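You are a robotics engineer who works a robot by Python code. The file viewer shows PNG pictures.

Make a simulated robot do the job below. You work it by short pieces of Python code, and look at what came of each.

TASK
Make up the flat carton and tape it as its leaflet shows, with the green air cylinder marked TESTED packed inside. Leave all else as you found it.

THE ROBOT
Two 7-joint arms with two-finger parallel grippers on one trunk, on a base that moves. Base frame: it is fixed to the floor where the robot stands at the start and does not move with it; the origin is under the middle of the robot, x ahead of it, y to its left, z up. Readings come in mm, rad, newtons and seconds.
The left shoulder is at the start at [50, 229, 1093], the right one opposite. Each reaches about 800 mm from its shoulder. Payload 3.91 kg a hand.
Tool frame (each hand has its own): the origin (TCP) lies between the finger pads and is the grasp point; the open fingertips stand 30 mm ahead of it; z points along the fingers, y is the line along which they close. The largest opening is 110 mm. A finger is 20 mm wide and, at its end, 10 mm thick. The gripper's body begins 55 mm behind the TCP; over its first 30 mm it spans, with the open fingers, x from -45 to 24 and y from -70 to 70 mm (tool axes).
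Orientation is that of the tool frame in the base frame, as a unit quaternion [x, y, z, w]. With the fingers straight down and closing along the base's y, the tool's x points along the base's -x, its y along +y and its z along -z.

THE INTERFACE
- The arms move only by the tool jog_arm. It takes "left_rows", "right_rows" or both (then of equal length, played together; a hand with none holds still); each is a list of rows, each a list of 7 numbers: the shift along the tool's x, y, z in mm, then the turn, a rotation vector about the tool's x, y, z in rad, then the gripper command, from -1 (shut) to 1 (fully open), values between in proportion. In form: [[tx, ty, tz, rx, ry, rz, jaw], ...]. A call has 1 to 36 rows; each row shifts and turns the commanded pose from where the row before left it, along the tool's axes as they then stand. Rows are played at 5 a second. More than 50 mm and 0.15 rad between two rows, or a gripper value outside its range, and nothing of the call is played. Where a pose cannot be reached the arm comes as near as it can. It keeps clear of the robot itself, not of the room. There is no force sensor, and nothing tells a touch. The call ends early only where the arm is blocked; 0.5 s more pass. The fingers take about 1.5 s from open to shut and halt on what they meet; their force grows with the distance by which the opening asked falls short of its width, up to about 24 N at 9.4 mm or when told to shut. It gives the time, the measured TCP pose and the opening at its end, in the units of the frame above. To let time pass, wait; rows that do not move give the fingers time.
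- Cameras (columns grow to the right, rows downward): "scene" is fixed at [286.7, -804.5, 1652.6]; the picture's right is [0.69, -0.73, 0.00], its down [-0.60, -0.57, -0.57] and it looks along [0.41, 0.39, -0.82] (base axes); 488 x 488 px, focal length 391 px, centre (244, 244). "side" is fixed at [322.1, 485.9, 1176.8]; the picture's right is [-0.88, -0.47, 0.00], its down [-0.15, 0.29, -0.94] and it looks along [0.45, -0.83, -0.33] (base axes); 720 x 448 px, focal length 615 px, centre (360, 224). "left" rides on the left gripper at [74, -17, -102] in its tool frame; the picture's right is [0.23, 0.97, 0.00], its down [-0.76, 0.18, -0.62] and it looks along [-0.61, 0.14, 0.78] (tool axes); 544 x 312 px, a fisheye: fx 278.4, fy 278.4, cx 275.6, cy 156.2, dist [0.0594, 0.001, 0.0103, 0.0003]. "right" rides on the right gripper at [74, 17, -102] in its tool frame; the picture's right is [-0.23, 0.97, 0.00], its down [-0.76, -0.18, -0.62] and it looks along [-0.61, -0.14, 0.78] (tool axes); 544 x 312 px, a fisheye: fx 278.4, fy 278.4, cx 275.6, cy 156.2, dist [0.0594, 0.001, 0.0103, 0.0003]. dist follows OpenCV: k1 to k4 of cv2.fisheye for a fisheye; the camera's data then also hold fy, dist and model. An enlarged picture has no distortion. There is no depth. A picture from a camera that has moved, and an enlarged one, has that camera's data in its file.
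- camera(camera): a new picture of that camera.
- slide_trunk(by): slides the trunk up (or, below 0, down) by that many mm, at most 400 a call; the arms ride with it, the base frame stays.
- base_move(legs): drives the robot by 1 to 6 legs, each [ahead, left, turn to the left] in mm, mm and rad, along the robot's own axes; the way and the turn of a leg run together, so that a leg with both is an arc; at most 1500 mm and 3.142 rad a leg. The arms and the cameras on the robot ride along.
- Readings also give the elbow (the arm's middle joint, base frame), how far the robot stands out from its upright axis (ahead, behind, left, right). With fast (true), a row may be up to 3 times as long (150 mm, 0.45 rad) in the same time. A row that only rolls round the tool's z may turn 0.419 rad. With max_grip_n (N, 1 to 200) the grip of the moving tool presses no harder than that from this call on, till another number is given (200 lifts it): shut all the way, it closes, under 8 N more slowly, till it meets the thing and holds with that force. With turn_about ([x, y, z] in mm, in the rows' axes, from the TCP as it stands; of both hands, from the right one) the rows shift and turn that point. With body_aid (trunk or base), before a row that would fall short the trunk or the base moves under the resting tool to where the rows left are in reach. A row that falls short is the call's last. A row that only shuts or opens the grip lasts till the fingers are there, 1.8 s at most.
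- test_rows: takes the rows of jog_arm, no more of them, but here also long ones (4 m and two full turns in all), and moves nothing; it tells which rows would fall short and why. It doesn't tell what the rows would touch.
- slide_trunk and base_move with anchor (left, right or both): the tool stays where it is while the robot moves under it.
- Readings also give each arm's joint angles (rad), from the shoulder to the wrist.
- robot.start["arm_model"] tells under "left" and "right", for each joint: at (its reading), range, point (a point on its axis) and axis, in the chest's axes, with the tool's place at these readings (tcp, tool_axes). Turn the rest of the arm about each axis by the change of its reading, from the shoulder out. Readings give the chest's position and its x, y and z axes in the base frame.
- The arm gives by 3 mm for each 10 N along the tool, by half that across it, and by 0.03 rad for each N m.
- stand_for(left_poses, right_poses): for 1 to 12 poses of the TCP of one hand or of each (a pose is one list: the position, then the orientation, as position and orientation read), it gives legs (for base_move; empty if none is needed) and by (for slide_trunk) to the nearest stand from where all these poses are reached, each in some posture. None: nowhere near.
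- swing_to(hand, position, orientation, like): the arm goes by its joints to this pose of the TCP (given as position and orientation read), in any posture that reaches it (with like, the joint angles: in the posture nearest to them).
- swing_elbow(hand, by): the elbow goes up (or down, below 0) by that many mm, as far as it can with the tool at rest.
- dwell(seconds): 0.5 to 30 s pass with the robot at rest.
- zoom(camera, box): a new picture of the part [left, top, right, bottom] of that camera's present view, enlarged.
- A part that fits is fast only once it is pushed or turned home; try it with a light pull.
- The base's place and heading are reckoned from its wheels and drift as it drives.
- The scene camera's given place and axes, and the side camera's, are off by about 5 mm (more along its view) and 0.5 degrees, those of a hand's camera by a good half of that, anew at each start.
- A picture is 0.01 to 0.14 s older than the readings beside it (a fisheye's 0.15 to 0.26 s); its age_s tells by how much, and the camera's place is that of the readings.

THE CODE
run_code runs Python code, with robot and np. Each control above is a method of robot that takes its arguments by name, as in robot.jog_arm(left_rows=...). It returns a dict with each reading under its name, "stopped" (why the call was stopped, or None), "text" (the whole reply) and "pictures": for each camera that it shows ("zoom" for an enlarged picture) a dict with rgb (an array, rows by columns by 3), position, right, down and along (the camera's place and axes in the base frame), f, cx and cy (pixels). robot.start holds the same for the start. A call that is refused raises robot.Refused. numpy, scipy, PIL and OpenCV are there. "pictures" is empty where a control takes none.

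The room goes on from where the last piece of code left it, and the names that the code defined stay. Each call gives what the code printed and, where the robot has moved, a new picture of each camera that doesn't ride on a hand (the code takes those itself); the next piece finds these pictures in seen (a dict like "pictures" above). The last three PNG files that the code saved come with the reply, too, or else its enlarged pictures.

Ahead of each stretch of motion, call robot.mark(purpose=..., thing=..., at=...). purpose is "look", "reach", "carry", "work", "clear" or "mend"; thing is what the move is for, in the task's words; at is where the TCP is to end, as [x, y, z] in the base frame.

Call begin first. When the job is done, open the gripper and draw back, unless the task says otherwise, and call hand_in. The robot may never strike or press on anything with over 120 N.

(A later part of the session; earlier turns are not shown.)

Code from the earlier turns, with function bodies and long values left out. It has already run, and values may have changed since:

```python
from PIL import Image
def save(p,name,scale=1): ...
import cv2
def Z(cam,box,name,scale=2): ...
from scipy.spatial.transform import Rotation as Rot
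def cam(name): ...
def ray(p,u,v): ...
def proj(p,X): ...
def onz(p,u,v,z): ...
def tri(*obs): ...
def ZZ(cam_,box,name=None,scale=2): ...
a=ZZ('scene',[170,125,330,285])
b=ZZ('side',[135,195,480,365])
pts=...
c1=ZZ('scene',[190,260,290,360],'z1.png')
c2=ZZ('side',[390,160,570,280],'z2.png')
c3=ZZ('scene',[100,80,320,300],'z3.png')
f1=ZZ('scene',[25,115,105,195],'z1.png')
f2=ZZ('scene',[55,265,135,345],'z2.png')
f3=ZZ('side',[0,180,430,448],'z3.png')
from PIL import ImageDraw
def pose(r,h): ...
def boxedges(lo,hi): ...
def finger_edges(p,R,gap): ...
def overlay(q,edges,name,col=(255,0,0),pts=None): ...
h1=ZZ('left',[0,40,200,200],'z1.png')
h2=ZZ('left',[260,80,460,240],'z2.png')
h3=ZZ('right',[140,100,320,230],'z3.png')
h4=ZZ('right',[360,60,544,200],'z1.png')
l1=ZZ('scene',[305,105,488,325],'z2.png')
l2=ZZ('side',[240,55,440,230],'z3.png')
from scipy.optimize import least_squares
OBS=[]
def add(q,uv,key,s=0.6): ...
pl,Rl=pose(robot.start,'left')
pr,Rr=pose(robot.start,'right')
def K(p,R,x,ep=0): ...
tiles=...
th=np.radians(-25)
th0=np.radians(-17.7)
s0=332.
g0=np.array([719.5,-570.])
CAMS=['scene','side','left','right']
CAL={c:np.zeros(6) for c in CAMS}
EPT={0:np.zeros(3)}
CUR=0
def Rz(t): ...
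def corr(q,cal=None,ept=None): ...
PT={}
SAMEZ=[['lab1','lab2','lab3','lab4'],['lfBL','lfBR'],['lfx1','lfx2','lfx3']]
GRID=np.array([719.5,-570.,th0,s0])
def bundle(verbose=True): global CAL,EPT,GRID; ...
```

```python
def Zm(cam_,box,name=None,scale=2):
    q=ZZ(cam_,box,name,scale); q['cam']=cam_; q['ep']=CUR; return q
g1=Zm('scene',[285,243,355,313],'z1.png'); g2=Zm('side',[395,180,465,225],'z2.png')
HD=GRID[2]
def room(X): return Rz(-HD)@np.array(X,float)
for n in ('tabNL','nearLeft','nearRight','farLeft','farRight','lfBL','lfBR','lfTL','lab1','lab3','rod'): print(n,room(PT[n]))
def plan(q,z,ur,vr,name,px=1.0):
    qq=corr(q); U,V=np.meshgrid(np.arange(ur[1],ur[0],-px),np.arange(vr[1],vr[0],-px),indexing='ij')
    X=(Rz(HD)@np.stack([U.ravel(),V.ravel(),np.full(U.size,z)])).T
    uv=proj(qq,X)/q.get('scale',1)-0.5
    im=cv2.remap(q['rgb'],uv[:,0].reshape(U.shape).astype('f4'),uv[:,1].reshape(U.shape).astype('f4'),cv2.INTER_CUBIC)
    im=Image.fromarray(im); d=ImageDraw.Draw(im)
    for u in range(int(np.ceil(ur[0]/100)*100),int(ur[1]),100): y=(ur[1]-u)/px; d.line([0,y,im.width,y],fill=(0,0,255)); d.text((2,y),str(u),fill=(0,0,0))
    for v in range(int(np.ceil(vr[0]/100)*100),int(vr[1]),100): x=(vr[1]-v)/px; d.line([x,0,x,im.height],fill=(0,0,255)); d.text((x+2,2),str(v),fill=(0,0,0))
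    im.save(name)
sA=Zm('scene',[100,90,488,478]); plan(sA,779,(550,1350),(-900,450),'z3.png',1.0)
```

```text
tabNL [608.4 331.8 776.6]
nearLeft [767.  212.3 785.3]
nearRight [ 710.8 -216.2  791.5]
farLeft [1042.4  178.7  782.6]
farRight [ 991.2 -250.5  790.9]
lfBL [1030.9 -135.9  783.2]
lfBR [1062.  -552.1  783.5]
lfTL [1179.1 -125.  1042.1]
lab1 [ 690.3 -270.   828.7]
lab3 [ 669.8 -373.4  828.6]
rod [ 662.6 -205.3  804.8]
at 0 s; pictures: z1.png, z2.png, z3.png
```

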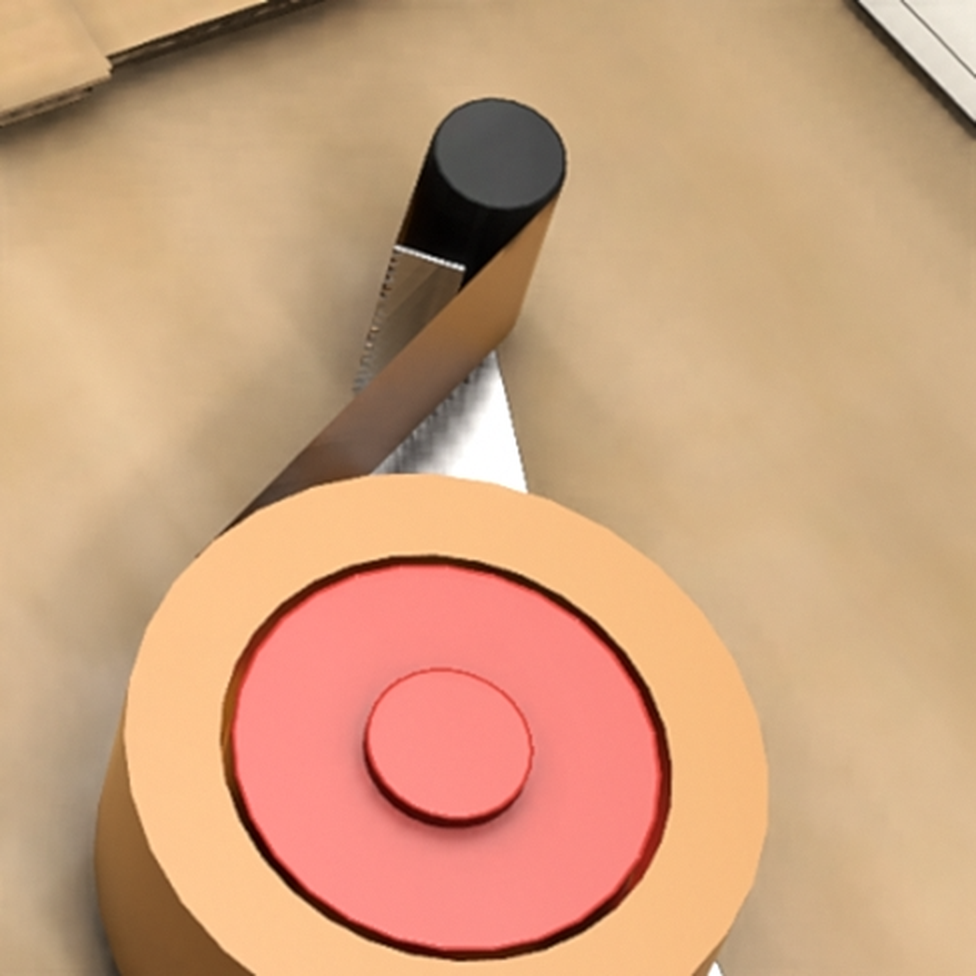

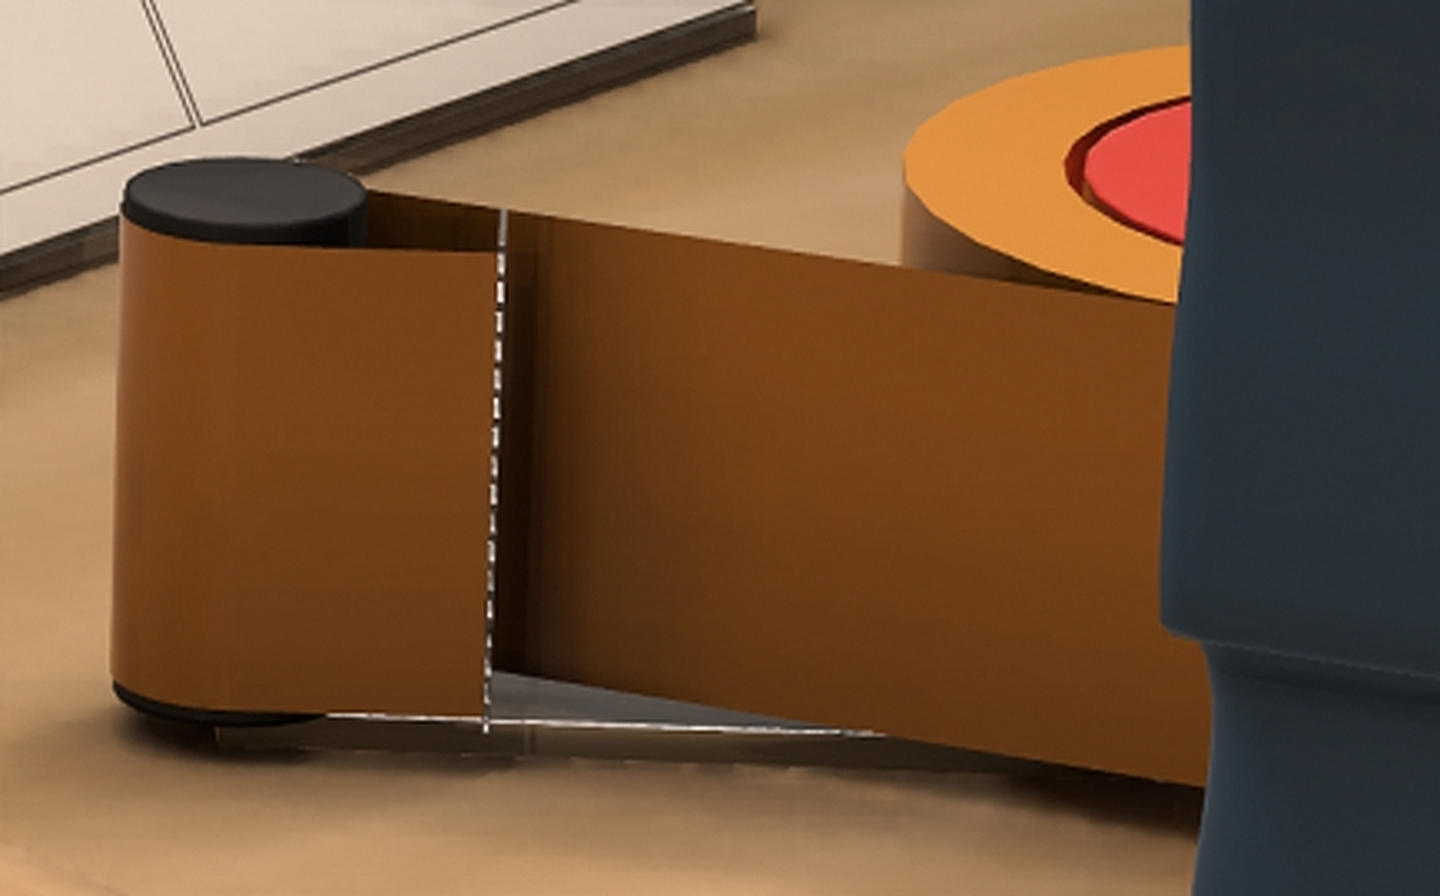

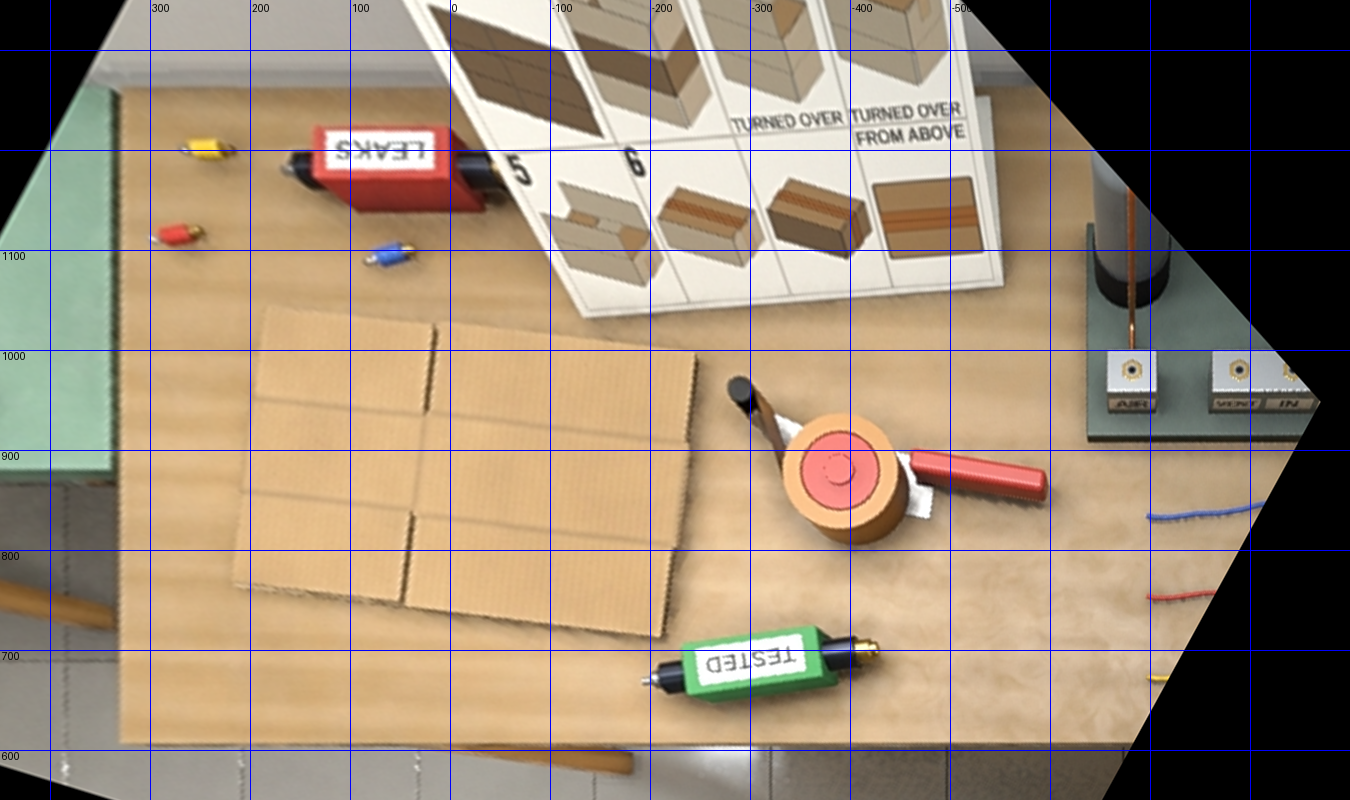

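```python
g3=Zm('scene',[265,240,405,380])
rc,e=tri((corr(g1),499,153),(corr(g2),244,191)); print('roller top',rc,room(rc),e)
bl,e=tri((corr(g1),394,247),(corr(g2),504,210)); print('blade tip top',bl,room(bl),e)
print('blade root',room(onz(corr(g1),465,268,bl[2])))
def circ(q,uvs,z):
    X=np.array([room(onz(corr(q),u,v,z))[:2] for u,v in uvs]); A=np.c_[2*X,np.ones(len(X))]; s=np.linalg.lstsq(A,(X**2).sum(1),rcond=None)[0]; return s[:2],np.sqrt(s[2]+s[0]**2+s[1]**2)
print('roller',circ(g1,[(433,150),(499,98),(566,160),(505,208)],rc[2]))
for z in (828,830,832): print('roll',z,circ(g3,[(202,380),(345,257),(523,410),(370,547),(470,300),(250,490)],z))
hx,e=tri((corr(g3),722,900),(corr(c2),1042,135)); print('handle end top',room(hx),e)
for z in (824,828):
  for uv in ((486,553),(533,535),(725,905),(679,926)): print(z,uv,room(onz(corr(g3),*uv,z)))
for uv in ((652,949),(398,667),(497,503),(388,200),(461,589)): print(uv,room(onz(corr(g3),*uv,780)))
plan(g3,832,(770,1000),(-630,-250),'z1.png',0.3)
plan(g3,780,(770,1000),(-630,-250),'z2.png',0.3)
# table height from things lying on it
o,d=ray(corr(g2),480,760); 
for u,v in ((487,733),(114,680),(487,714),(500,252)):
    o,d=ray(corr(g2),u,v); ref=bl if u>200 else rc; t=np.dot(ref[:2]-o[:2],d[:2])/np.dot(d[:2],d[:2]); print((u,v),o+t*d)
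```

```text
roller top [ 795.5 -580.5  833.6] [ 933.6 -313.4  833.6] [0.13493083523514604, 0.13493083523503516]
blade tip top [ 766.5 -579.4  835.5] [ 905.6 -321.1  835.5] [1.045264159616614, 1.0452641596165757]
blade root [ 913.2 -331.4  835.5]
roller (array([ 933.6, -313.4]), np.float64(11.875785706721674))
roll 828 (array([ 859.4, -405.7]), np.float64(54.2321250571822))
roll 830 (array([ 858.5, -406.4]), np.float64(54.101662866202844))
roll 832 (array([ 857.7, -407. ]), np.float64(53.97120067522524))
handle end top [ 854.2 -599.7  821.9] [6.295705589566134, 6.29570558956599]
824 (486, 553) [ 863.8 -470.7  824. ]
824 (533, 535) [ 881.2 -473.   824. ]
824 (725, 905) [ 859.5 -598.9  824. ]
824 (679, 926) [ 843.2 -597.2  824. ]
828 (486, 553) [ 862.1 -471.7  828. ]
828 (533, 535) [ 879.4 -474.   828. ]
828 (725, 905) [ 857.8 -599.3  828. ]
828 (679, 926) [ 841.6 -597.6  828. ]
(652, 949) [ 848.9 -594.3  780. ]
(398, 667) [ 832.2 -478.7  780. ]
(497, 503) [ 897.2 -446.2  780. ]
(388, 200) [ 934.7 -327.   780. ]
(461, 589) [ 867.3 -466.2  780. ]
(487, 733) [ 767.2 -579.1  782.3]
(114, 680) [ 806.2 -575.7  782.5]
(487, 714) [ 767.2 -579.1  784.2]
(500, 252) [ 767.6 -579.   831.8]
at 0 s; pictures: z1.png, z2.png
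```

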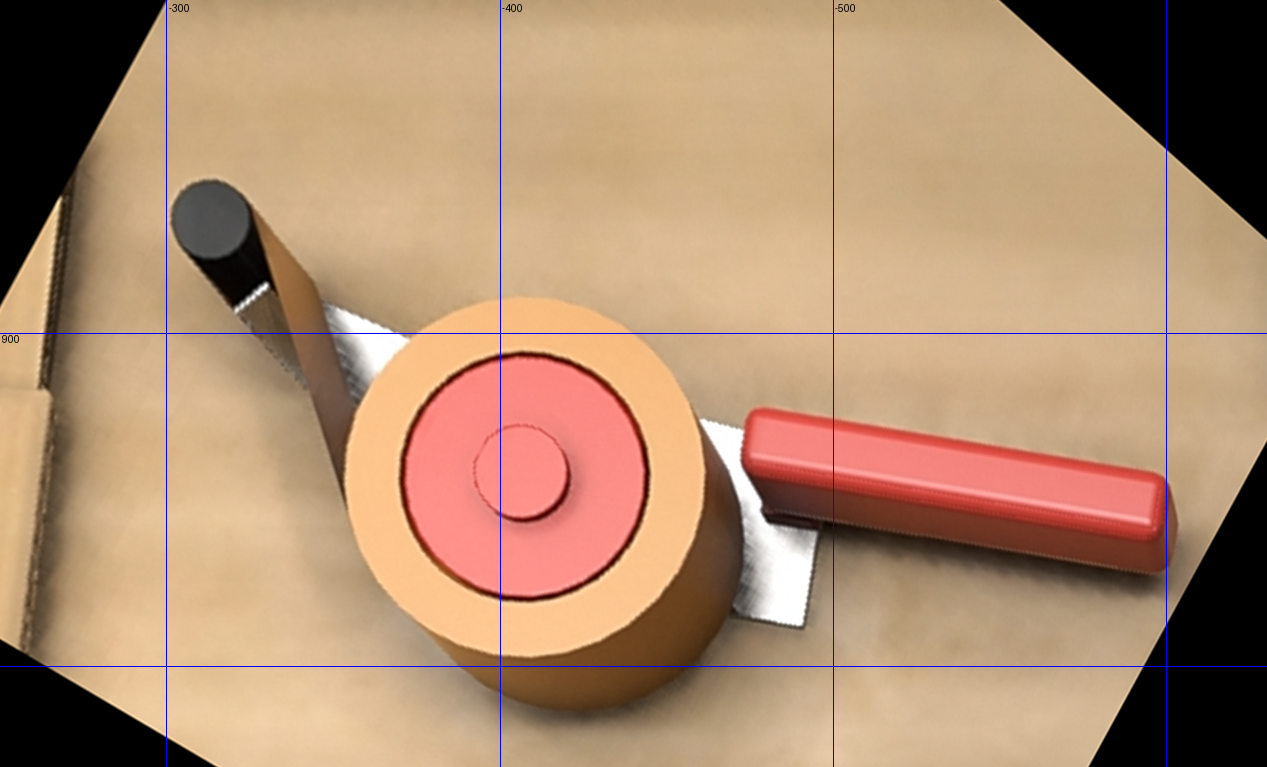

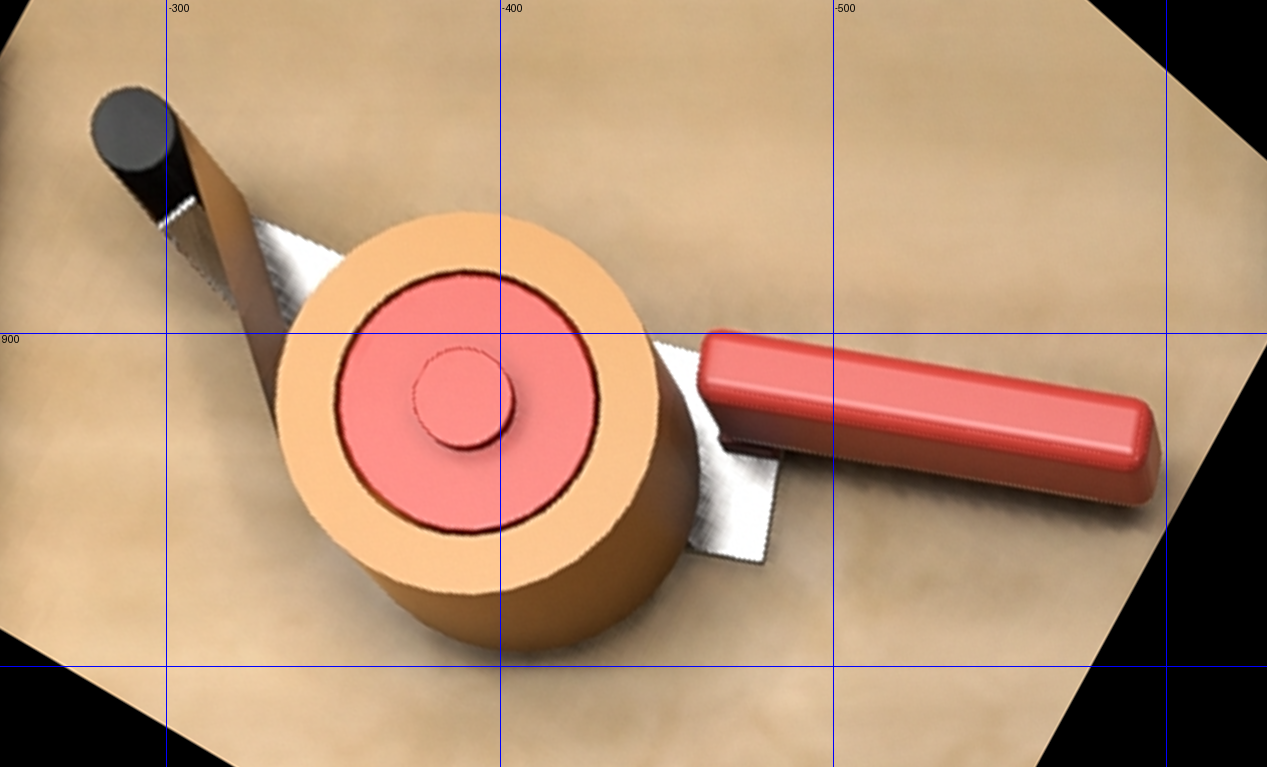

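```python
q1=Zm('scene',[0,288,200,488],'z1.png'); q2=Zm('side',[400,200,720,448],'z2.png')
print(proj(corr(q1),[[0,0,0],[300,0,0],[300,-250,0],[200,0,300],[150,0,780],[100,0,1093]]))
```

```text
[[ 240.2  555.7]
 [ 542.7  298. ]
 [ 720.   500.3]
 [ 317.9  256. ]
 [-113.    -8. ]
 [-717.8 -320.5]]
at 0 s; pictures: z1.png, z2.png
```

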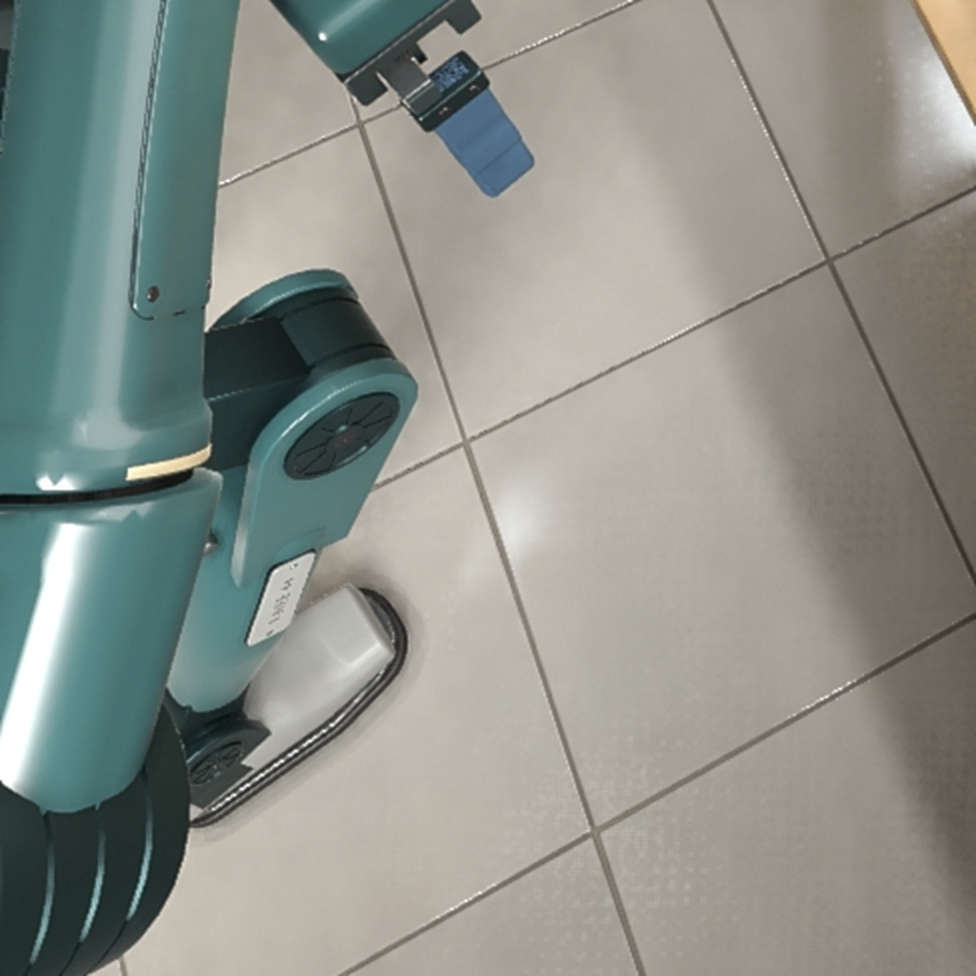

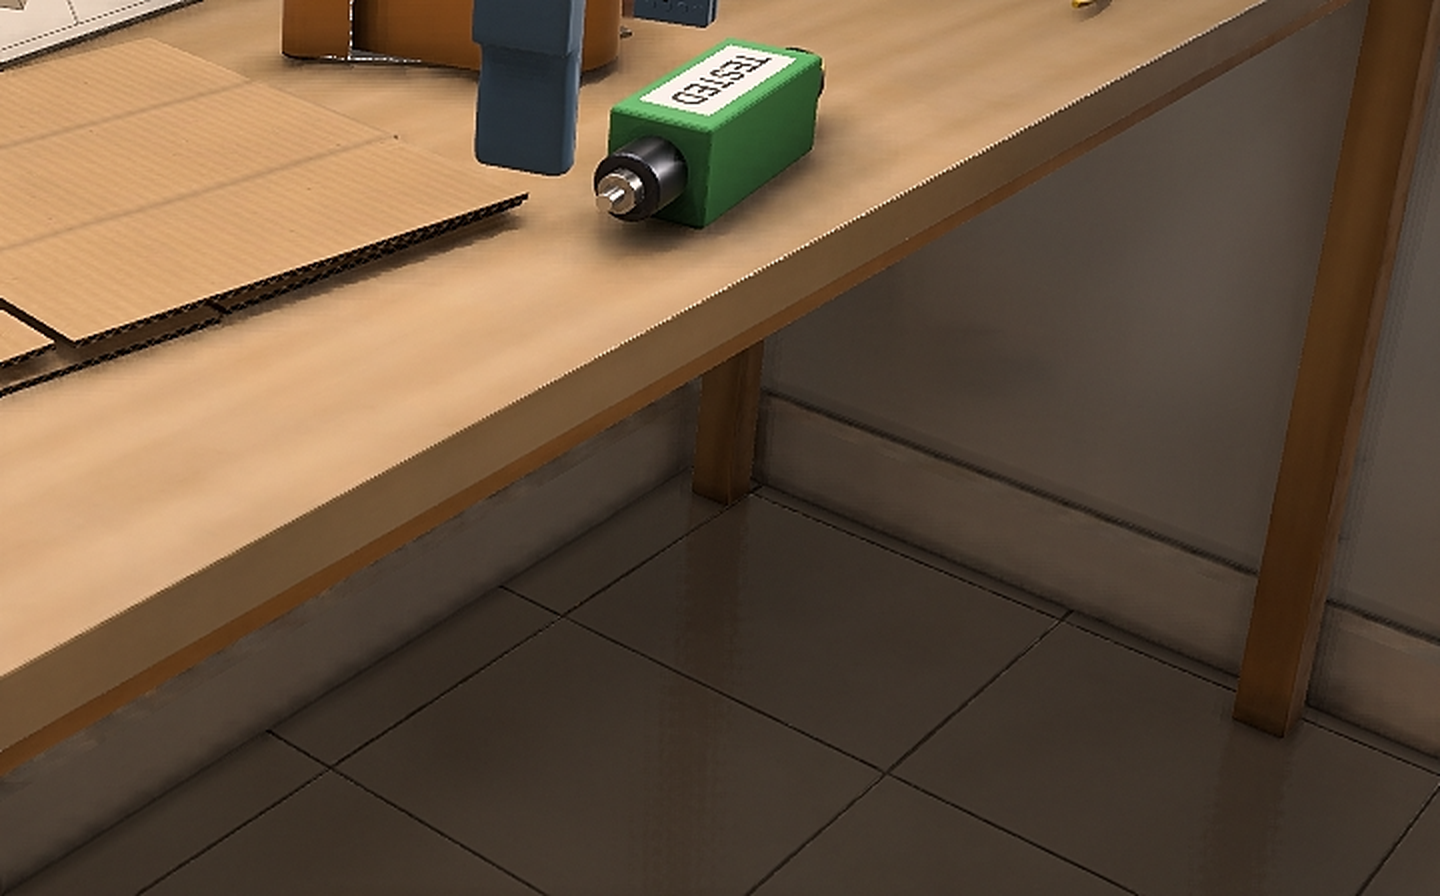

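```python
AM=robot.start['arm_model']
def fk(h,q,all_=False):
    m=AM[h]; R=np.eye(3); t=np.zeros(3); ax=[];pt=[]
    for i in range(7):
        a_=np.array(m['axis'][i],float); a_/=np.linalg.norm(a_); p_=np.array(m['point'][i],float)
        ax.append(R@a_); pt.append(R@p_+t)
        Ri=Rot.from_rotvec(a_*(q[i]-m['at'][i])).as_matrix(); t=R@(p_-Ri@p_)+t; R=R@Ri
    P_=R@np.array(m['tcp'])+t; Rt=R@np.array(m['tool_axes']).T
    return (P_,Rt,np.array(ax),np.array(pt)) if all_ else (P_,Rt)
def ik(h,p,R,q0,n=120,center=0.05):
    rg=np.array(AM[h]['range']); q=np.array(q0,float); mid=rg.mean(1); half=(rg[:,1]-rg[:,0])/2
    for it in range(n):
        P_,Rt,ax,pt=fk(h,q,True); e=np.r_[(p-P_)/300,Rot.from_matrix(R@Rt.T).as_rotvec()]
        J=np.r_[np.cross(ax,P_-pt).T/300,ax.T]
        Jp=J.T@np.linalg.inv(J@J.T+1e-3*np.eye(6)); g=-((q-mid)/half)**5*center*(it<n-15)*3
        dq=Jp@e+(np.eye(7)-Jp@J)@g; dq*=min(1,0.3/max(abs(dq).max(),1e-9)); q=np.clip(q+dq,rg[:,0]+.02,rg[:,1]-.02)
    P_,Rt,ax,pt=fk(h,q,True)
    return q,np.linalg.norm(p-P_),np.linalg.norm(Rot.from_matrix(R@Rt.T).as_rotvec()),pt[3],np.minimum(q-rg[:,0],rg[:,1]-q)
def ax3(z,y=None,x=None):
    z=np.array(z,float);z/=np.linalg.norm(z)
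    if y is not None: y=np.array(y,float);y=y-z*(y@z);y/=np.linalg.norm(y);x=np.cross(y,z)
    else: x=np.array(x,float);x=x-z*(x@z);x/=np.linalg.norm(x);y=np.cross(z,x)
    return np.stack([x,y,z],1)
def rot(axis,deg): a_=np.array(axis,float); return Rot.from_rotvec(a_/np.linalg.norm(a_)*np.radians(deg)).as_matrix()
DOWN=ax3([0,0,-1],y=[0,1,0]); UU=np.array([1.,0,0]);VV=np.array([0,1.,0]);ZV=np.array([0,0,1.])
def chk(h,seq,base,q0=None,zc=1093):
    q=np.array(AM[h]['at']) if q0 is None else q0
    for name,p,R in seq:
        Rb=Rz(np.radians(base[2])); pc=Rb.T@(np.array(p,float)-[base[0],base[1],zc]); 
        q,ep,er,el,mg=ik(h,pc,Rb.T@R,q)
        print(f'{h[0]} {name:12s} err {ep:5.1f} {er:.2f} q',' '.join(f'{x:5.2f}' for x in q),f' minmargin {mg.min():.2f}(j{mg.argmin()+1}) elbow',(Rb@el+[base[0],base[1],zc]).round())
    return q
base=(380,-90,0)
Lstop=ax3([0,0,-1],x=[0,1,0])
fw=lambda d: rot(VV,-d)@DOWN   # pitched forward by d
chk('left',[('mid',(880,100,950),rot(ZV,-45)@DOWN),('stop',(904,210,810),Lstop),('stop lean',(904,235,808),rot(UU,-42)@Lstop),('up',(800,260,900),DOWN),('flap',(780,210,870),fw(68)),('lift',(770,130,1000),fw(25)),('stand',(770,130,1030),fw(-22)),('yawed',(680,60,1030),rot(ZV,55)@fw(-22))],base)
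chk('right',[('C',(850,-190,820),rot(UU,12)@DOWN),('C2',(890,40,990),rot(UU,35)@DOWN),('flap',(750,-50,870),fw(68)),('lift',(770,-125,1000),fw(25)),('stand',(770,-125,1030),fw(-22)),('yawed',(890,-90,1030),rot(ZV,55)@fw(-22))],base)
print(Lstop, rot(UU,-42)@Lstop, rot(UU,12)@DOWN, fw(68))
```

```text
l mid          err   0.0 0.04 q  1.71  0.70 -1.62  1.60 -1.46  1.61 -2.98  minmargin 0.02(j7) elbow [ 678.  323. 1126.]
l stop         err   0.4 1.14 q  1.50  0.84 -1.77  1.43 -1.58  1.32 -2.98  minmargin 0.02(j7) elbow [ 652.  356. 1074.]
l stop lean    err   0.7 1.68 q  0.75  0.74 -0.47  1.09 -1.55  1.65 -2.98  minmargin 0.02(j7) elbow [604. 342. 934.]
l up           err   0.0 0.00 q  1.53  1.24 -1.53  1.89 -1.58  1.58 -2.49  minmargin 0.43(j6) elbow [ 549.  426. 1089.]
l flap         err 112.5 0.69 q  0.60  1.50 -1.31  2.49 -2.84  1.12 -1.39  minmargin 0.02(j4) elbow [ 458.  447. 1062.]
l lift         err   0.0 0.00 q  1.88  1.11 -1.59  2.35 -1.70  1.52 -1.89  minmargin 0.16(j4) elbow [ 579.  408. 1140.]
l stand        err   0.0 0.00 q  2.03  0.81 -1.83  1.73 -0.94  1.84 -2.21  minmargin 0.16(j6) elbow [ 637.  350. 1189.]
l yawed        err   0.0 0.00 q  1.90  1.00 -1.52  2.20 -0.92  1.50 -0.94  minmargin 0.31(j4) elbow [ 603.  390. 1153.]
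r C            err   0.0 0.00 q  1.39  0.61 -1.60  1.67 -1.63  1.27 -2.09  minmargin 0.74(j6) elbow [ 690. -481. 1044.]
r C2           err   0.0 0.00 q  1.59  0.09 -1.41  1.20 -1.34  1.18 -2.07  minmargin 0.49(j2) elbow [ 740. -326. 1101.]
r flap         err   0.0 0.00 q  1.84 -0.32 -2.26  2.09 -2.44  1.78 -0.51  minmargin 0.08(j2) elbow [ 712. -206. 1158.]
r lift         err   0.0 0.00 q  2.05  0.40 -1.75  2.12 -1.62  1.41 -1.42  minmargin 0.40(j4) elbow [ 691. -421. 1227.]
r stand        err   0.0 0.00 q  1.97  0.31 -1.74  1.53 -0.84  1.69 -1.95  minmargin 0.32(j6) elbow [ 709. -395. 1207.]
r yawed        err  13.4 0.29 q  1.83 -0.18 -1.68  0.67 -1.32  1.99 -2.98  minmargin 0.02(j6) elbow [ 722. -244. 1169.]
[[ 0.  1.  0.]
 [ 1. -0.  0.]
 [ 0.  0. -1.]] [[ 0.   1.   0. ]
 [ 0.7  0.  -0.7]
 [-0.7  0.  -0.7]] [[-1.   0.   0. ]
 [ 0.   1.   0.2]
 [ 0.   0.2 -1. ]] [[-0.4  0.   0.9]
 [ 0.   1.   0. ]
 [-0.9  0.  -0.4]]
at 0 s; pictures: none, as the robot has not moved
```

```python
def W(x): return Rz(HD)@np.array(x,float)      # room axes -> base frame
def WR(R): return Rz(HD)@R
tgt=W([370,-70,0]); x0,y0,t0=robot.start['robot x, y, heading']; t=HD-t0
D=Rz(-t0)[:2,:2]@(tgt[:2]-[x0,y0]); V=np.array([[np.sin(t)/t,-(1-np.cos(t))/t],[(1-np.cos(t))/t,np.sin(t)/t]])
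al=np.linalg.solve(V,D); print(tgt,al,t)
robot.mark(purpose='reach',thing='flat carton',at=W([904,210,810]).tolist())
r=robot.base_move(legs=[[float(al[0]),float(al[1]),float(t)]]); print(r['text']); LAST=r
```

```text
[ 331.6 -178.4    0. ] [ 359.4 -122.9] -0.30754281372043707
clock: 2.7
left_position: [783.1, -324.9, 1025.1]
left_orientation: [0.147, 0.989, 0.0, 0.0]
left_finger_gap: 110.0
left_joint angles: [1.895, 0.164, -1.623, 1.377, -1.258, 1.634, -1.927]
left_elbow: [746.8, -26.5, 1194.3]
right_position: [526.0, -621.7, 1024.1]
right_orientation: [0.148, 0.989, 0.0, 0.0]
right_finger_gap: 109.9
right_joint angles: [0.831, 1.473, -0.337, 2.189, -1.323, 2.011, -2.414]
right_elbow: [272.9, -717.4, 1081.4]
trunk travel left (down, up): [-313.0, 190.0]
robot x, y, heading: [342.7, -176.1, -0.297]
stands out: [511.0, 295.0, 319.0, 602.0]
chest position: [344.0, -176.7, 1092.8]
chest axes: [[0.9565, -0.2918, -0.0003], [0.2918, 0.9565, 0.0001], [0.0002, -0.0002, 1.0]]
at 3 s; pictures: scene, side
```

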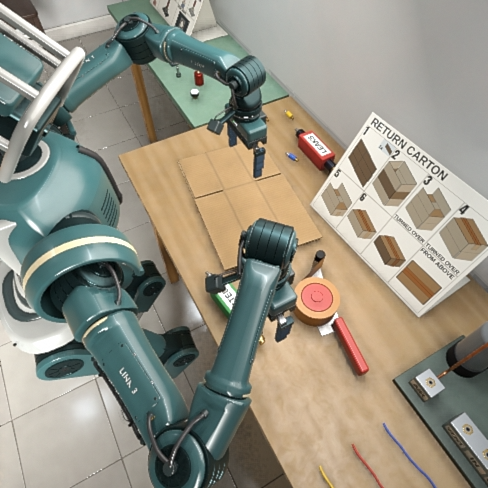

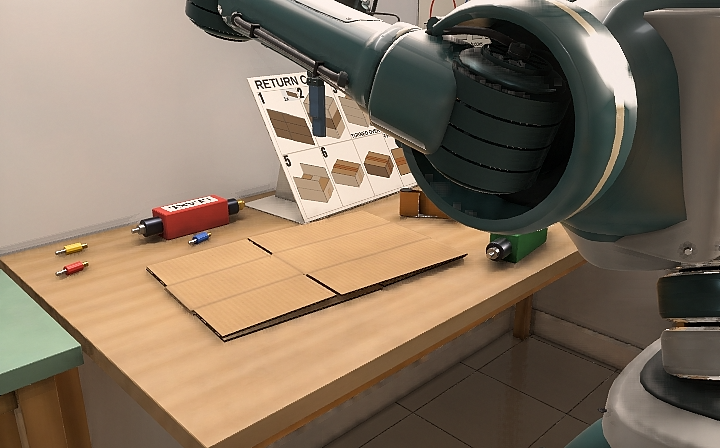

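```python
EPT[1]=np.zeros(3); CUR=1
k1=Zm('left',[130,0,420,200],'z1.png'); k2=Zm('right',[130,0,420,200],'z2.png'); k3=Zm('scene',[190,40,330,180],'z3.png')
```

```text
at 3 s; pictures: z1.png, z2.png, z3.png
```

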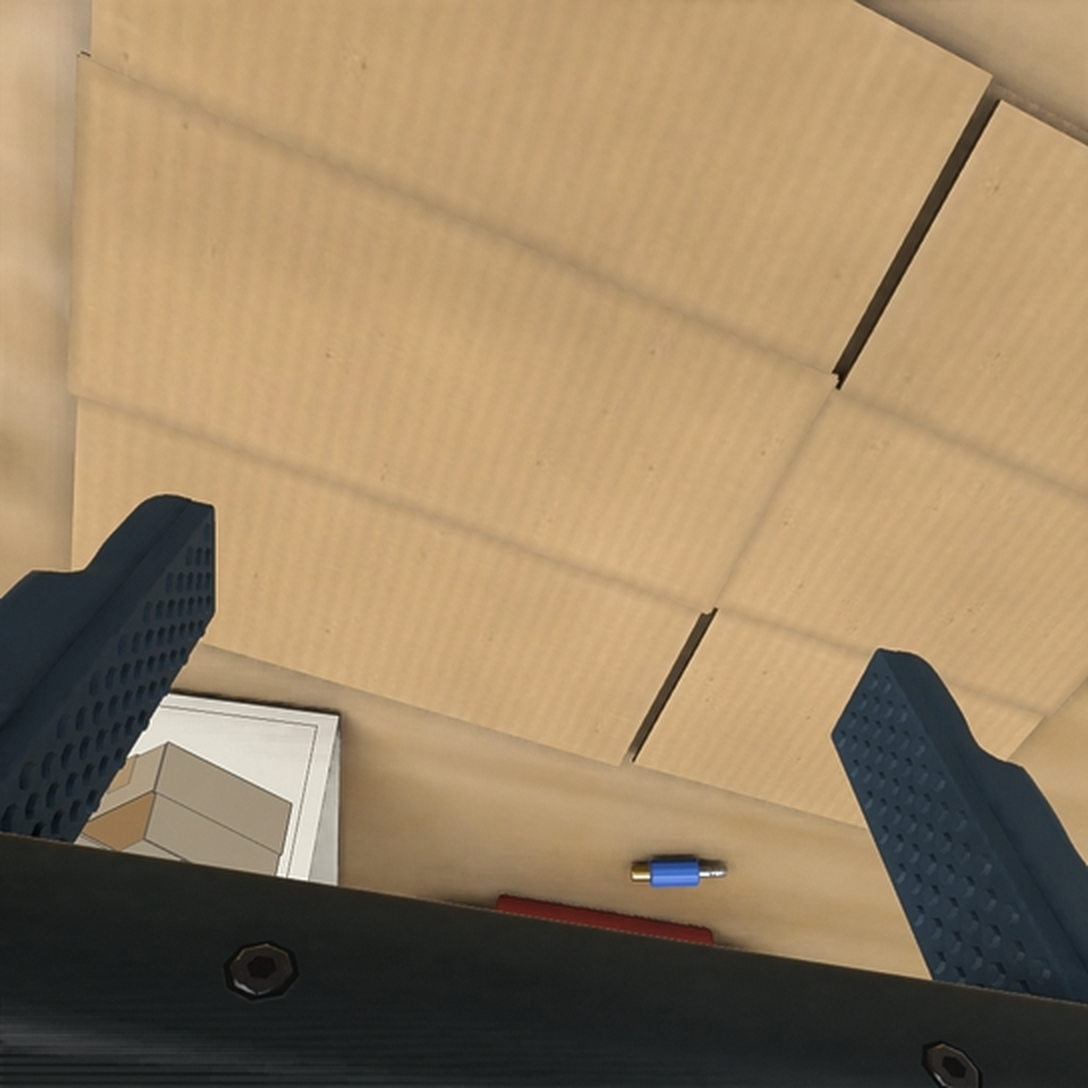

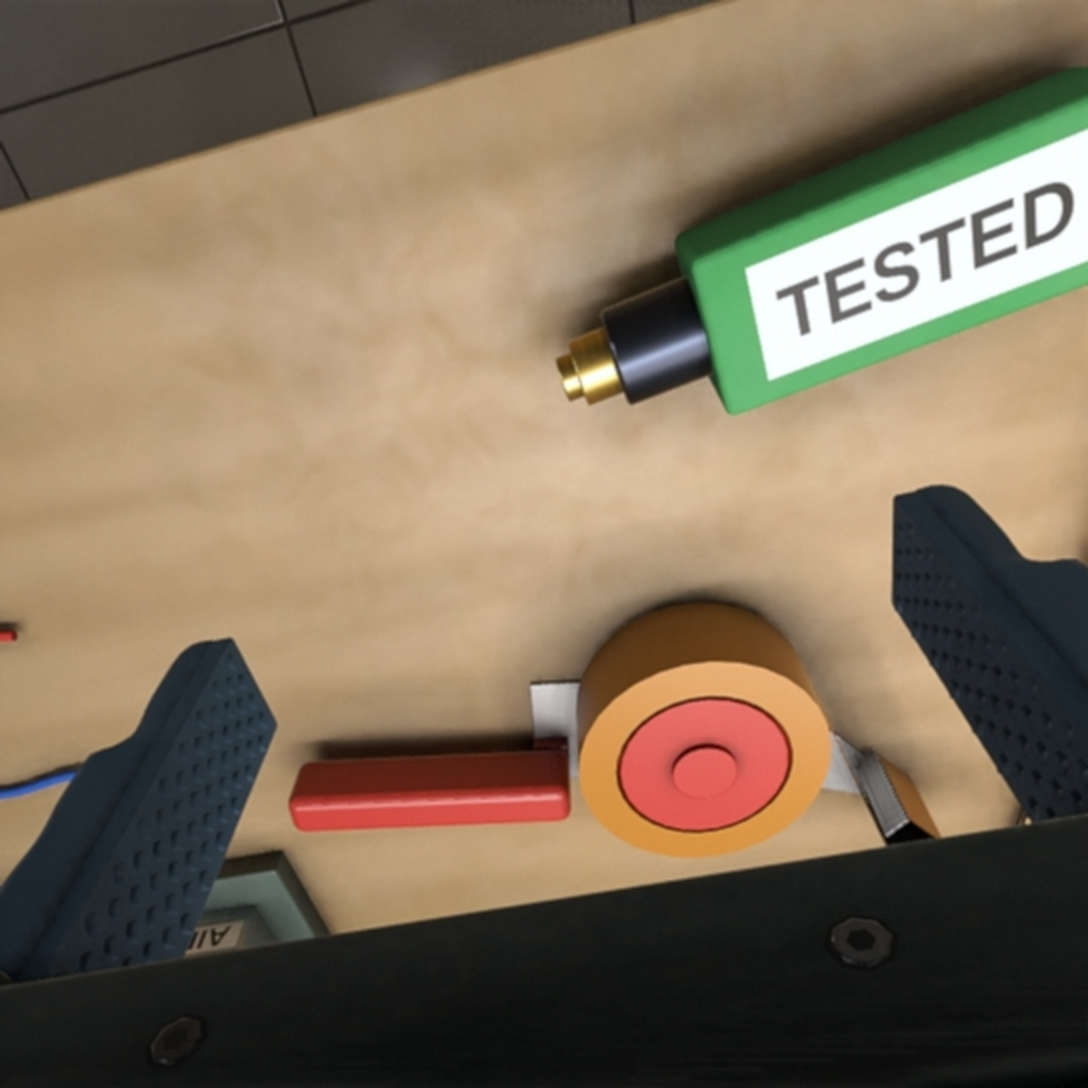

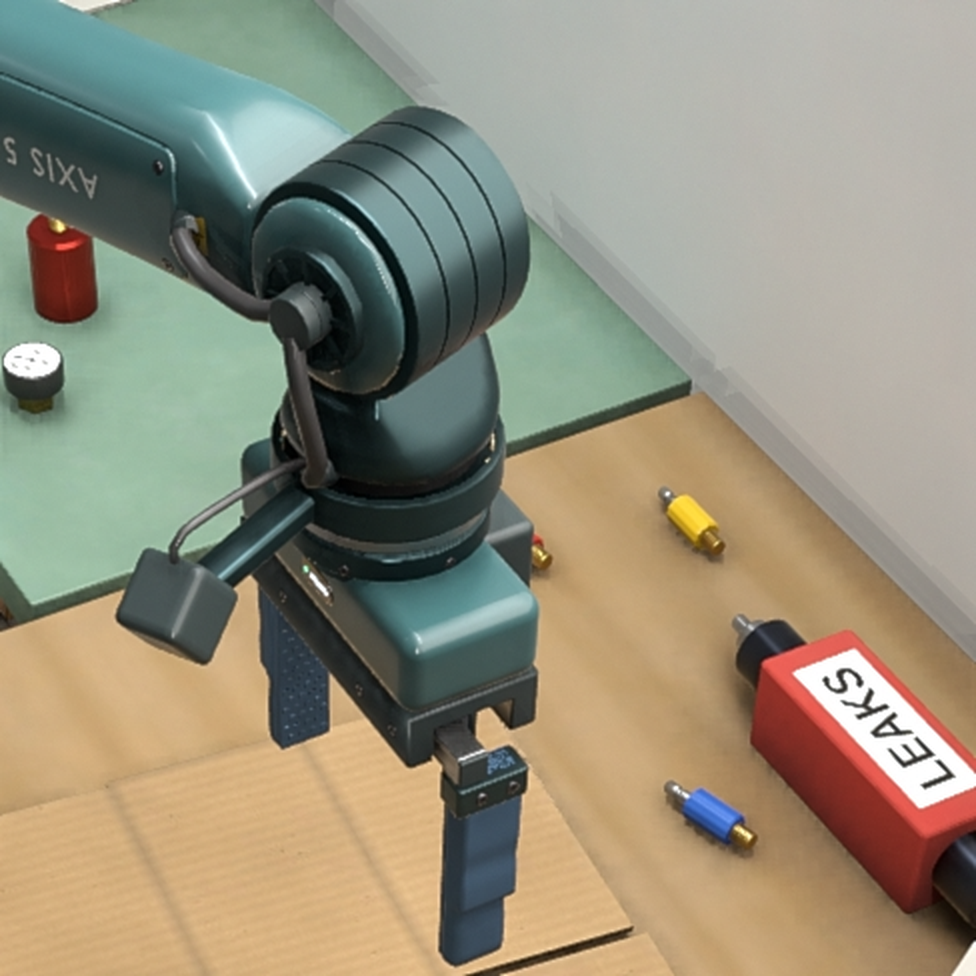

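```python
pl,Rl=pose(LAST,'left'); pr,Rr=pose(LAST,'right')
add(k1,(992,75),'slotNearL',.5);add(k1,(1001,101),'slotNearS',.5);add(k1,(628,766),'slotFarL',.7);add(k1,(340,715),'lfBL',.7);add(k1,(77,55),'rightNearCrease',.8)
add(k2,(746,267),'lab3',.4);add(k2,(768,380),'lab4',.4)
add(k2,(531,684),'plate',.5);add(g3,(398,667),'plate',.5)
add(k2,(705,772),'hub',.5);add(g1,(449,743),'hub',.5)
add(k2,(886,837),'blade',.7);add(g1,(394,247),'blade',.5);add(g2,(504,210),'blade',.5)
add(k3,(281,749),K(pl,Rl,[10,55,30],1),.5);add(k3,(329,732),K(pl,Rl,[-10,55,30],1),.5);add(k3,(450,968),K(pl,Rl,[10,-65,30],1),1);add(k3,(503,948),K(pl,Rl,[-10,-65,30],1),1)
add(k1,(214,505),K(pl,Rl,[10,-55,30],1),.3);add(k1,(215,614),K(pl,Rl,[-10,-55,30],1),.3);add(k1,(879,648),K(pl,Rl,[10,55,30],1),.3);add(k1,(831,735),K(pl,Rl,[-10,55,30],1),.3)
add(k2,(232,637),K(pr,Rr,[10,-55,30],1),.3);add(k2,(277,724),K(pr,Rr,[-10,-55,30],1),.3);add(k2,(894,496),K(pr,Rr,[10,55,30],1),.3);add(k2,(892,604),K(pr,Rr,[-10,55,30],1),.3)
add(a,(676,295),'slotFarS',.5);add(k1,(634,763),'slotFarS',.7);add(b,(470,274),'slotFarS',.7)
bundle(); HD=GRID[2]
for n in PT: print(n,room(PT[n]))
print(room([*LAST['robot x, y, heading'][:2],0]),np.degrees(LAST['robot x, y, heading'][2]-HD))
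```

```text
scene [-7.1  1.3 -9.8] [-0.38, 0.1, -0.48]
side [-1.9  2.6  0.5] [-0.45, -0.1, -0.24]
left [-0.5 -1.6  3.6] [0.3, -0.07, -0.08]
right [-2.9  0.8  2.9] [0.21, 0.09, -0.07]
{1: ([0.0, 0.0], 0.0), 0: ([0.3, -1.8], 0.0048)} [ 717.9 -569.5  332. ] -17.09672715651001
  res ('side', 0, 'farRight', array([1.7, 0.1]))
  res ('scene', 0, 'slotNearS', array([1.4, 0.3]))
  res ('scene', 0, 'known', array([-1.7,  0.6]))
  res ('scene', 0, 'known', array([-1.6,  0.3]))
  res ('left', 0, 'known', array([-1.2,  1.4]))
  res ('right', 0, 'known', array([ 0. , -1.9]))
  res ('right', 0, 'known', array([ 0.2, -2.1]))
  res ('scene', 0, 'tile', array([-5.4,  1.4]))
  res ('scene', 0, 'tile', array([0.9, 1.5]))
  res ('left', 0, 'tile', array([-0.6,  1.8]))
  res ('left', 0, 'tile', array([2.5, 2.2]))
  res ('left', 0, 'tile', array([ 0.7, -1.7]))
  res ('left', 0, 'tile', array([-2.4,  1.2]))
  res ('left', 0, 'tile', array([-3.8, -0.5]))
  res ('left', 0, 'tile', array([ 0.3, -1.8]))
  res ('right', 0, 'tile', array([1.4, 0.7]))
  res ('right', 0, 'tile', array([-2.1,  2. ]))
  res ('side', 0, 'tile', array([ 0.3, -1.5]))
  res ('left', 1, 'slotFarL', array([-2.9, -0.1]))
  res ('left', 1, 'lfBL', array([-0.2,  1.4]))
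  res ('right', 1, 'blade', array([ 9.1, -4.6]))
  res ('scene', 0, 'blade', array([4.4, 0.1]))
  res ('left', 1, 'known', array([ 1. , -1.2]))
  res ('right', 1, 'known', array([0.4, 1.8]))
  res ('right', 1, 'known', array([-1.1,  1.1]))
  res ('right', 1, 'known', array([-1. ,  1.8]))
farLeft [1043.6  176.1  781.8]
farRight [ 992.1 -253.8  790.5]
lab1 [ 691.1 -273.3  828.5]
lab2 [ 657.3 -277.5  828.4]
lab3 [ 670.8 -376.5  828.4]
lab4 [ 705.  -372.2  828.4]
leftFarCrease [952.4 190.6 782.7]
leftNearCrease [858.3 201.2 783.2]
lfBL [1031.3 -138.8  782.5]
lfBR [1063.  -555.7  782.8]
lfTL [1180.7 -128.  1041.5]
lfb1 [1043.  -247.4  789.6]
lfx1 [1109.1 -242.7  901.9]
lfx2 [1116.4 -343.1  901.9]
lfx3 [1123.7 -443.   901.9]
nearLeft [768.  209.8 784.7]
nearRight [ 711.6 -219.6  791.3]
rightNearCrease [ 800.9 -234.2  790.9]
rod [ 663.7 -209.3  804.1]
slotFarInner [931.   13.3 790.9]
slotFarL [1022.2   -1.9  790.9]
slotNearInner [834.1  25.5 791. ]
slotNearL [743.2  31.6 790.9]
slotNearS [748.1  37.8 790.3]
tabNL [609.1 329.3 776.3]
blade [ 909.5 -327.1  834.8]
hub [ 858.2 -410.5  833.9]
plate [ 833.3 -482.   778.1]
slotFarS [1018.1    1.9  791.7]
[379.3 -67.6   0. ] 0.07988064112455995
at 3 s; pictures: none, as the robot has not moved
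```

```python
OBS[:]=[o for o in OBS if not (o[0] is k2 and o[3]=='blade')]; add(k2,(908,822),'blade',.7); bundle(False); HD=GRID[2]
from scipy.spatial.transform import Slerp
from scipy.interpolate import PchipInterpolator
def meas(h,r=None):
    p,R=pose(r or LAST,h); return Rz(-HD)@p,Rz(-HD)@R
CMD={h:[*meas(h),1.0] for h in ('left','right')}   # commanded pose in room axes, jaw
def jaw(gap): return float(np.clip(gap/55.-1,-1,1))
def path(h,wps,start=None):
    """wps: (p,R,jaw,nrows); smooth monotone path through them -> list of poses, one per row"""
    s=start or CMD[h]; Ps=[s[0]];Rs=[s[1]];Js=[s[2]];T=[0]
    for p,R,j,n in wps:
        Ps.append(Ps[-1] if p is None else np.array(p,float));Rs.append(Rs[-1] if R is None else R);Js.append(Js[-1] if j is None else j);T.append(T[-1]+n)
    t=np.arange(1,T[-1]+1); Pp=PchipInterpolator(T,np.array(Ps))(t); Rr_=Slerp(T,Rot.from_matrix(np.array(Rs)))(t).as_matrix(); J=np.interp(t,T,Js)
    return [(Pp[i],Rr_[i],float(J[i])) for i in range(len(t))]
def torows(h,poses):
    p,R,_=CMD[h]; rows=[]
    for p2,R2,j in poses:
        rows.append([*(R.T@(p2-p)).tolist(),*Rot.from_matrix(R.T@R2).as_rotvec().tolist(),float(j)]); p,R=p2,R2
    return rows
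def status(r):
    if r.get('stopped'): print('STOPPED:',r['stopped'])
    for h in('left','right'):
        p,R=meas(h,r); print(h,'at',p,'off',p-CMD[h][0],'rot',np.degrees(Rot.from_matrix(R@CMD[h][1].T).as_rotvec()),'gap',r[h+'_finger_gap'],'q',r[h+'_joint angles'])
    print('t',r['clock'],'chest',room(r['chest position']))
def go(L=None,R=None,test=False,**kw):
    global LAST
    n=max(len(L or []),len(R or [])); args={}; PP={}
    for h,P_ in(('left',L),('right',R)):
        if P_: P_=list(P_)+[P_[-1]]*(n-len(P_)); PP[h]=P_; args[h+'_rows']=torows(h,P_)
    for k,v in args.items():
        v=np.array(v); m1=np.linalg.norm(v[:,:3],axis=1).max(); m2=np.linalg.norm(v[:,3:6],axis=1).max()
        if test or m1>50 or m2>.15: print(k,len(v),'max step',round(m1,1),round(m2,3))
    if test:
        r=robot.test_rows(**{k:v[:36] for k,v in args.items()}); print(r['text']); return r
    for i in range(0,n,36):
        r=robot.jog_arm(**{k:v[i:i+36] for k,v in args.items()},**kw); LAST=r
        for h in PP: CMD[h]=list(PP[h][min(i+36,n)-1])
        if r.get('stopped'): print(r['text']); break
    status(r); return r
def mark(purpose,thing,at): robot.mark(purpose=purpose,thing=thing,at=[float(x) for x in W(at)])
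ZT=777.
A0=(room(PT['leftNearCrease'])+room(PT['leftFarCrease']))/2; 
el=room(PT['leftNearCrease'])-room(PT['rightNearCrease']); el[2]=0; LEN=np.linalg.norm(el); el/=LEN; eh=np.cross(el,ZV)
A0[2]=ZT; C0=A0-LEN*el; print(A0,C0,LEN,el.round(3).tolist(),eh.round(3).tolist())
RL0=ax3([0,0,-1],x=-el); RR0=ax3([0,0,-1],y=el)
def tcp(point,R,c): return np.array(point,float)-R@np.array(c,float)
pL=tcp(A0+3*el+18*ZV,RL0,[10,0,30]); RRa=rot(eh,12)@RR0; pR=tcp(C0-6*el+22*ZV,RRa,[0,-55,30])
L=path('left',[(pL+[-10,-15,70],RL0,jaw(55),11),(pL,None,None,3)]); R=path('right',[(pR+[-15,-15,90],RRa,1,10),(pR,None,None,4)])
go(L,R,test=True)
```

```text
[905.2 196.1 777. ] [ 847.8 -239.2  777. ] 439.0888380481234 [0.131, 0.991, 0.0] [0.991, -0.131, 0.0]
left_rows 14 max step 39.9 0.131
right_rows 14 max step 41.9 0.025
every row is in reach
at 3 s; pictures: scene, side
```

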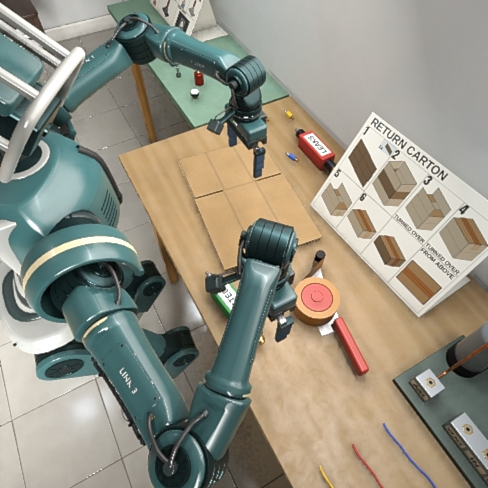

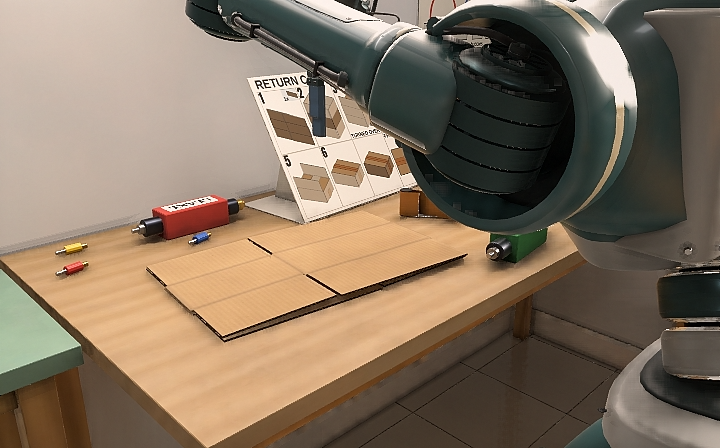

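```python
mark('reach','flat carton',pR); go(L,R)
k1=Zm('left',[170,40,400,230],'z1.png'); k2=Zm('right',[90,40,320,230],'z2.png'); k3=Zm('side',[130,230,310,350],'z3.png')
```

```text
left at [910.1 209.2 825.7] off [3.2 0.2 0.7] rot [-0.1  0.4 -0.3] gap 54.7 q [1.625, 0.764, -1.902, 1.41, -1.478, 1.29, -1.082]
right at [ 854.6 -197.3  840.2] off [1.3 0.7 0.4] rot [-0.   0.1  0.1] gap 109.9 q [1.19, 0.679, -1.271, 1.719, -1.759, 1.48, -2.03]
t 6.2 chest [ 380.6  -67.8 1092.2]
at 6 s; pictures: scene, side, z1.png, z2.png, z3.png
```

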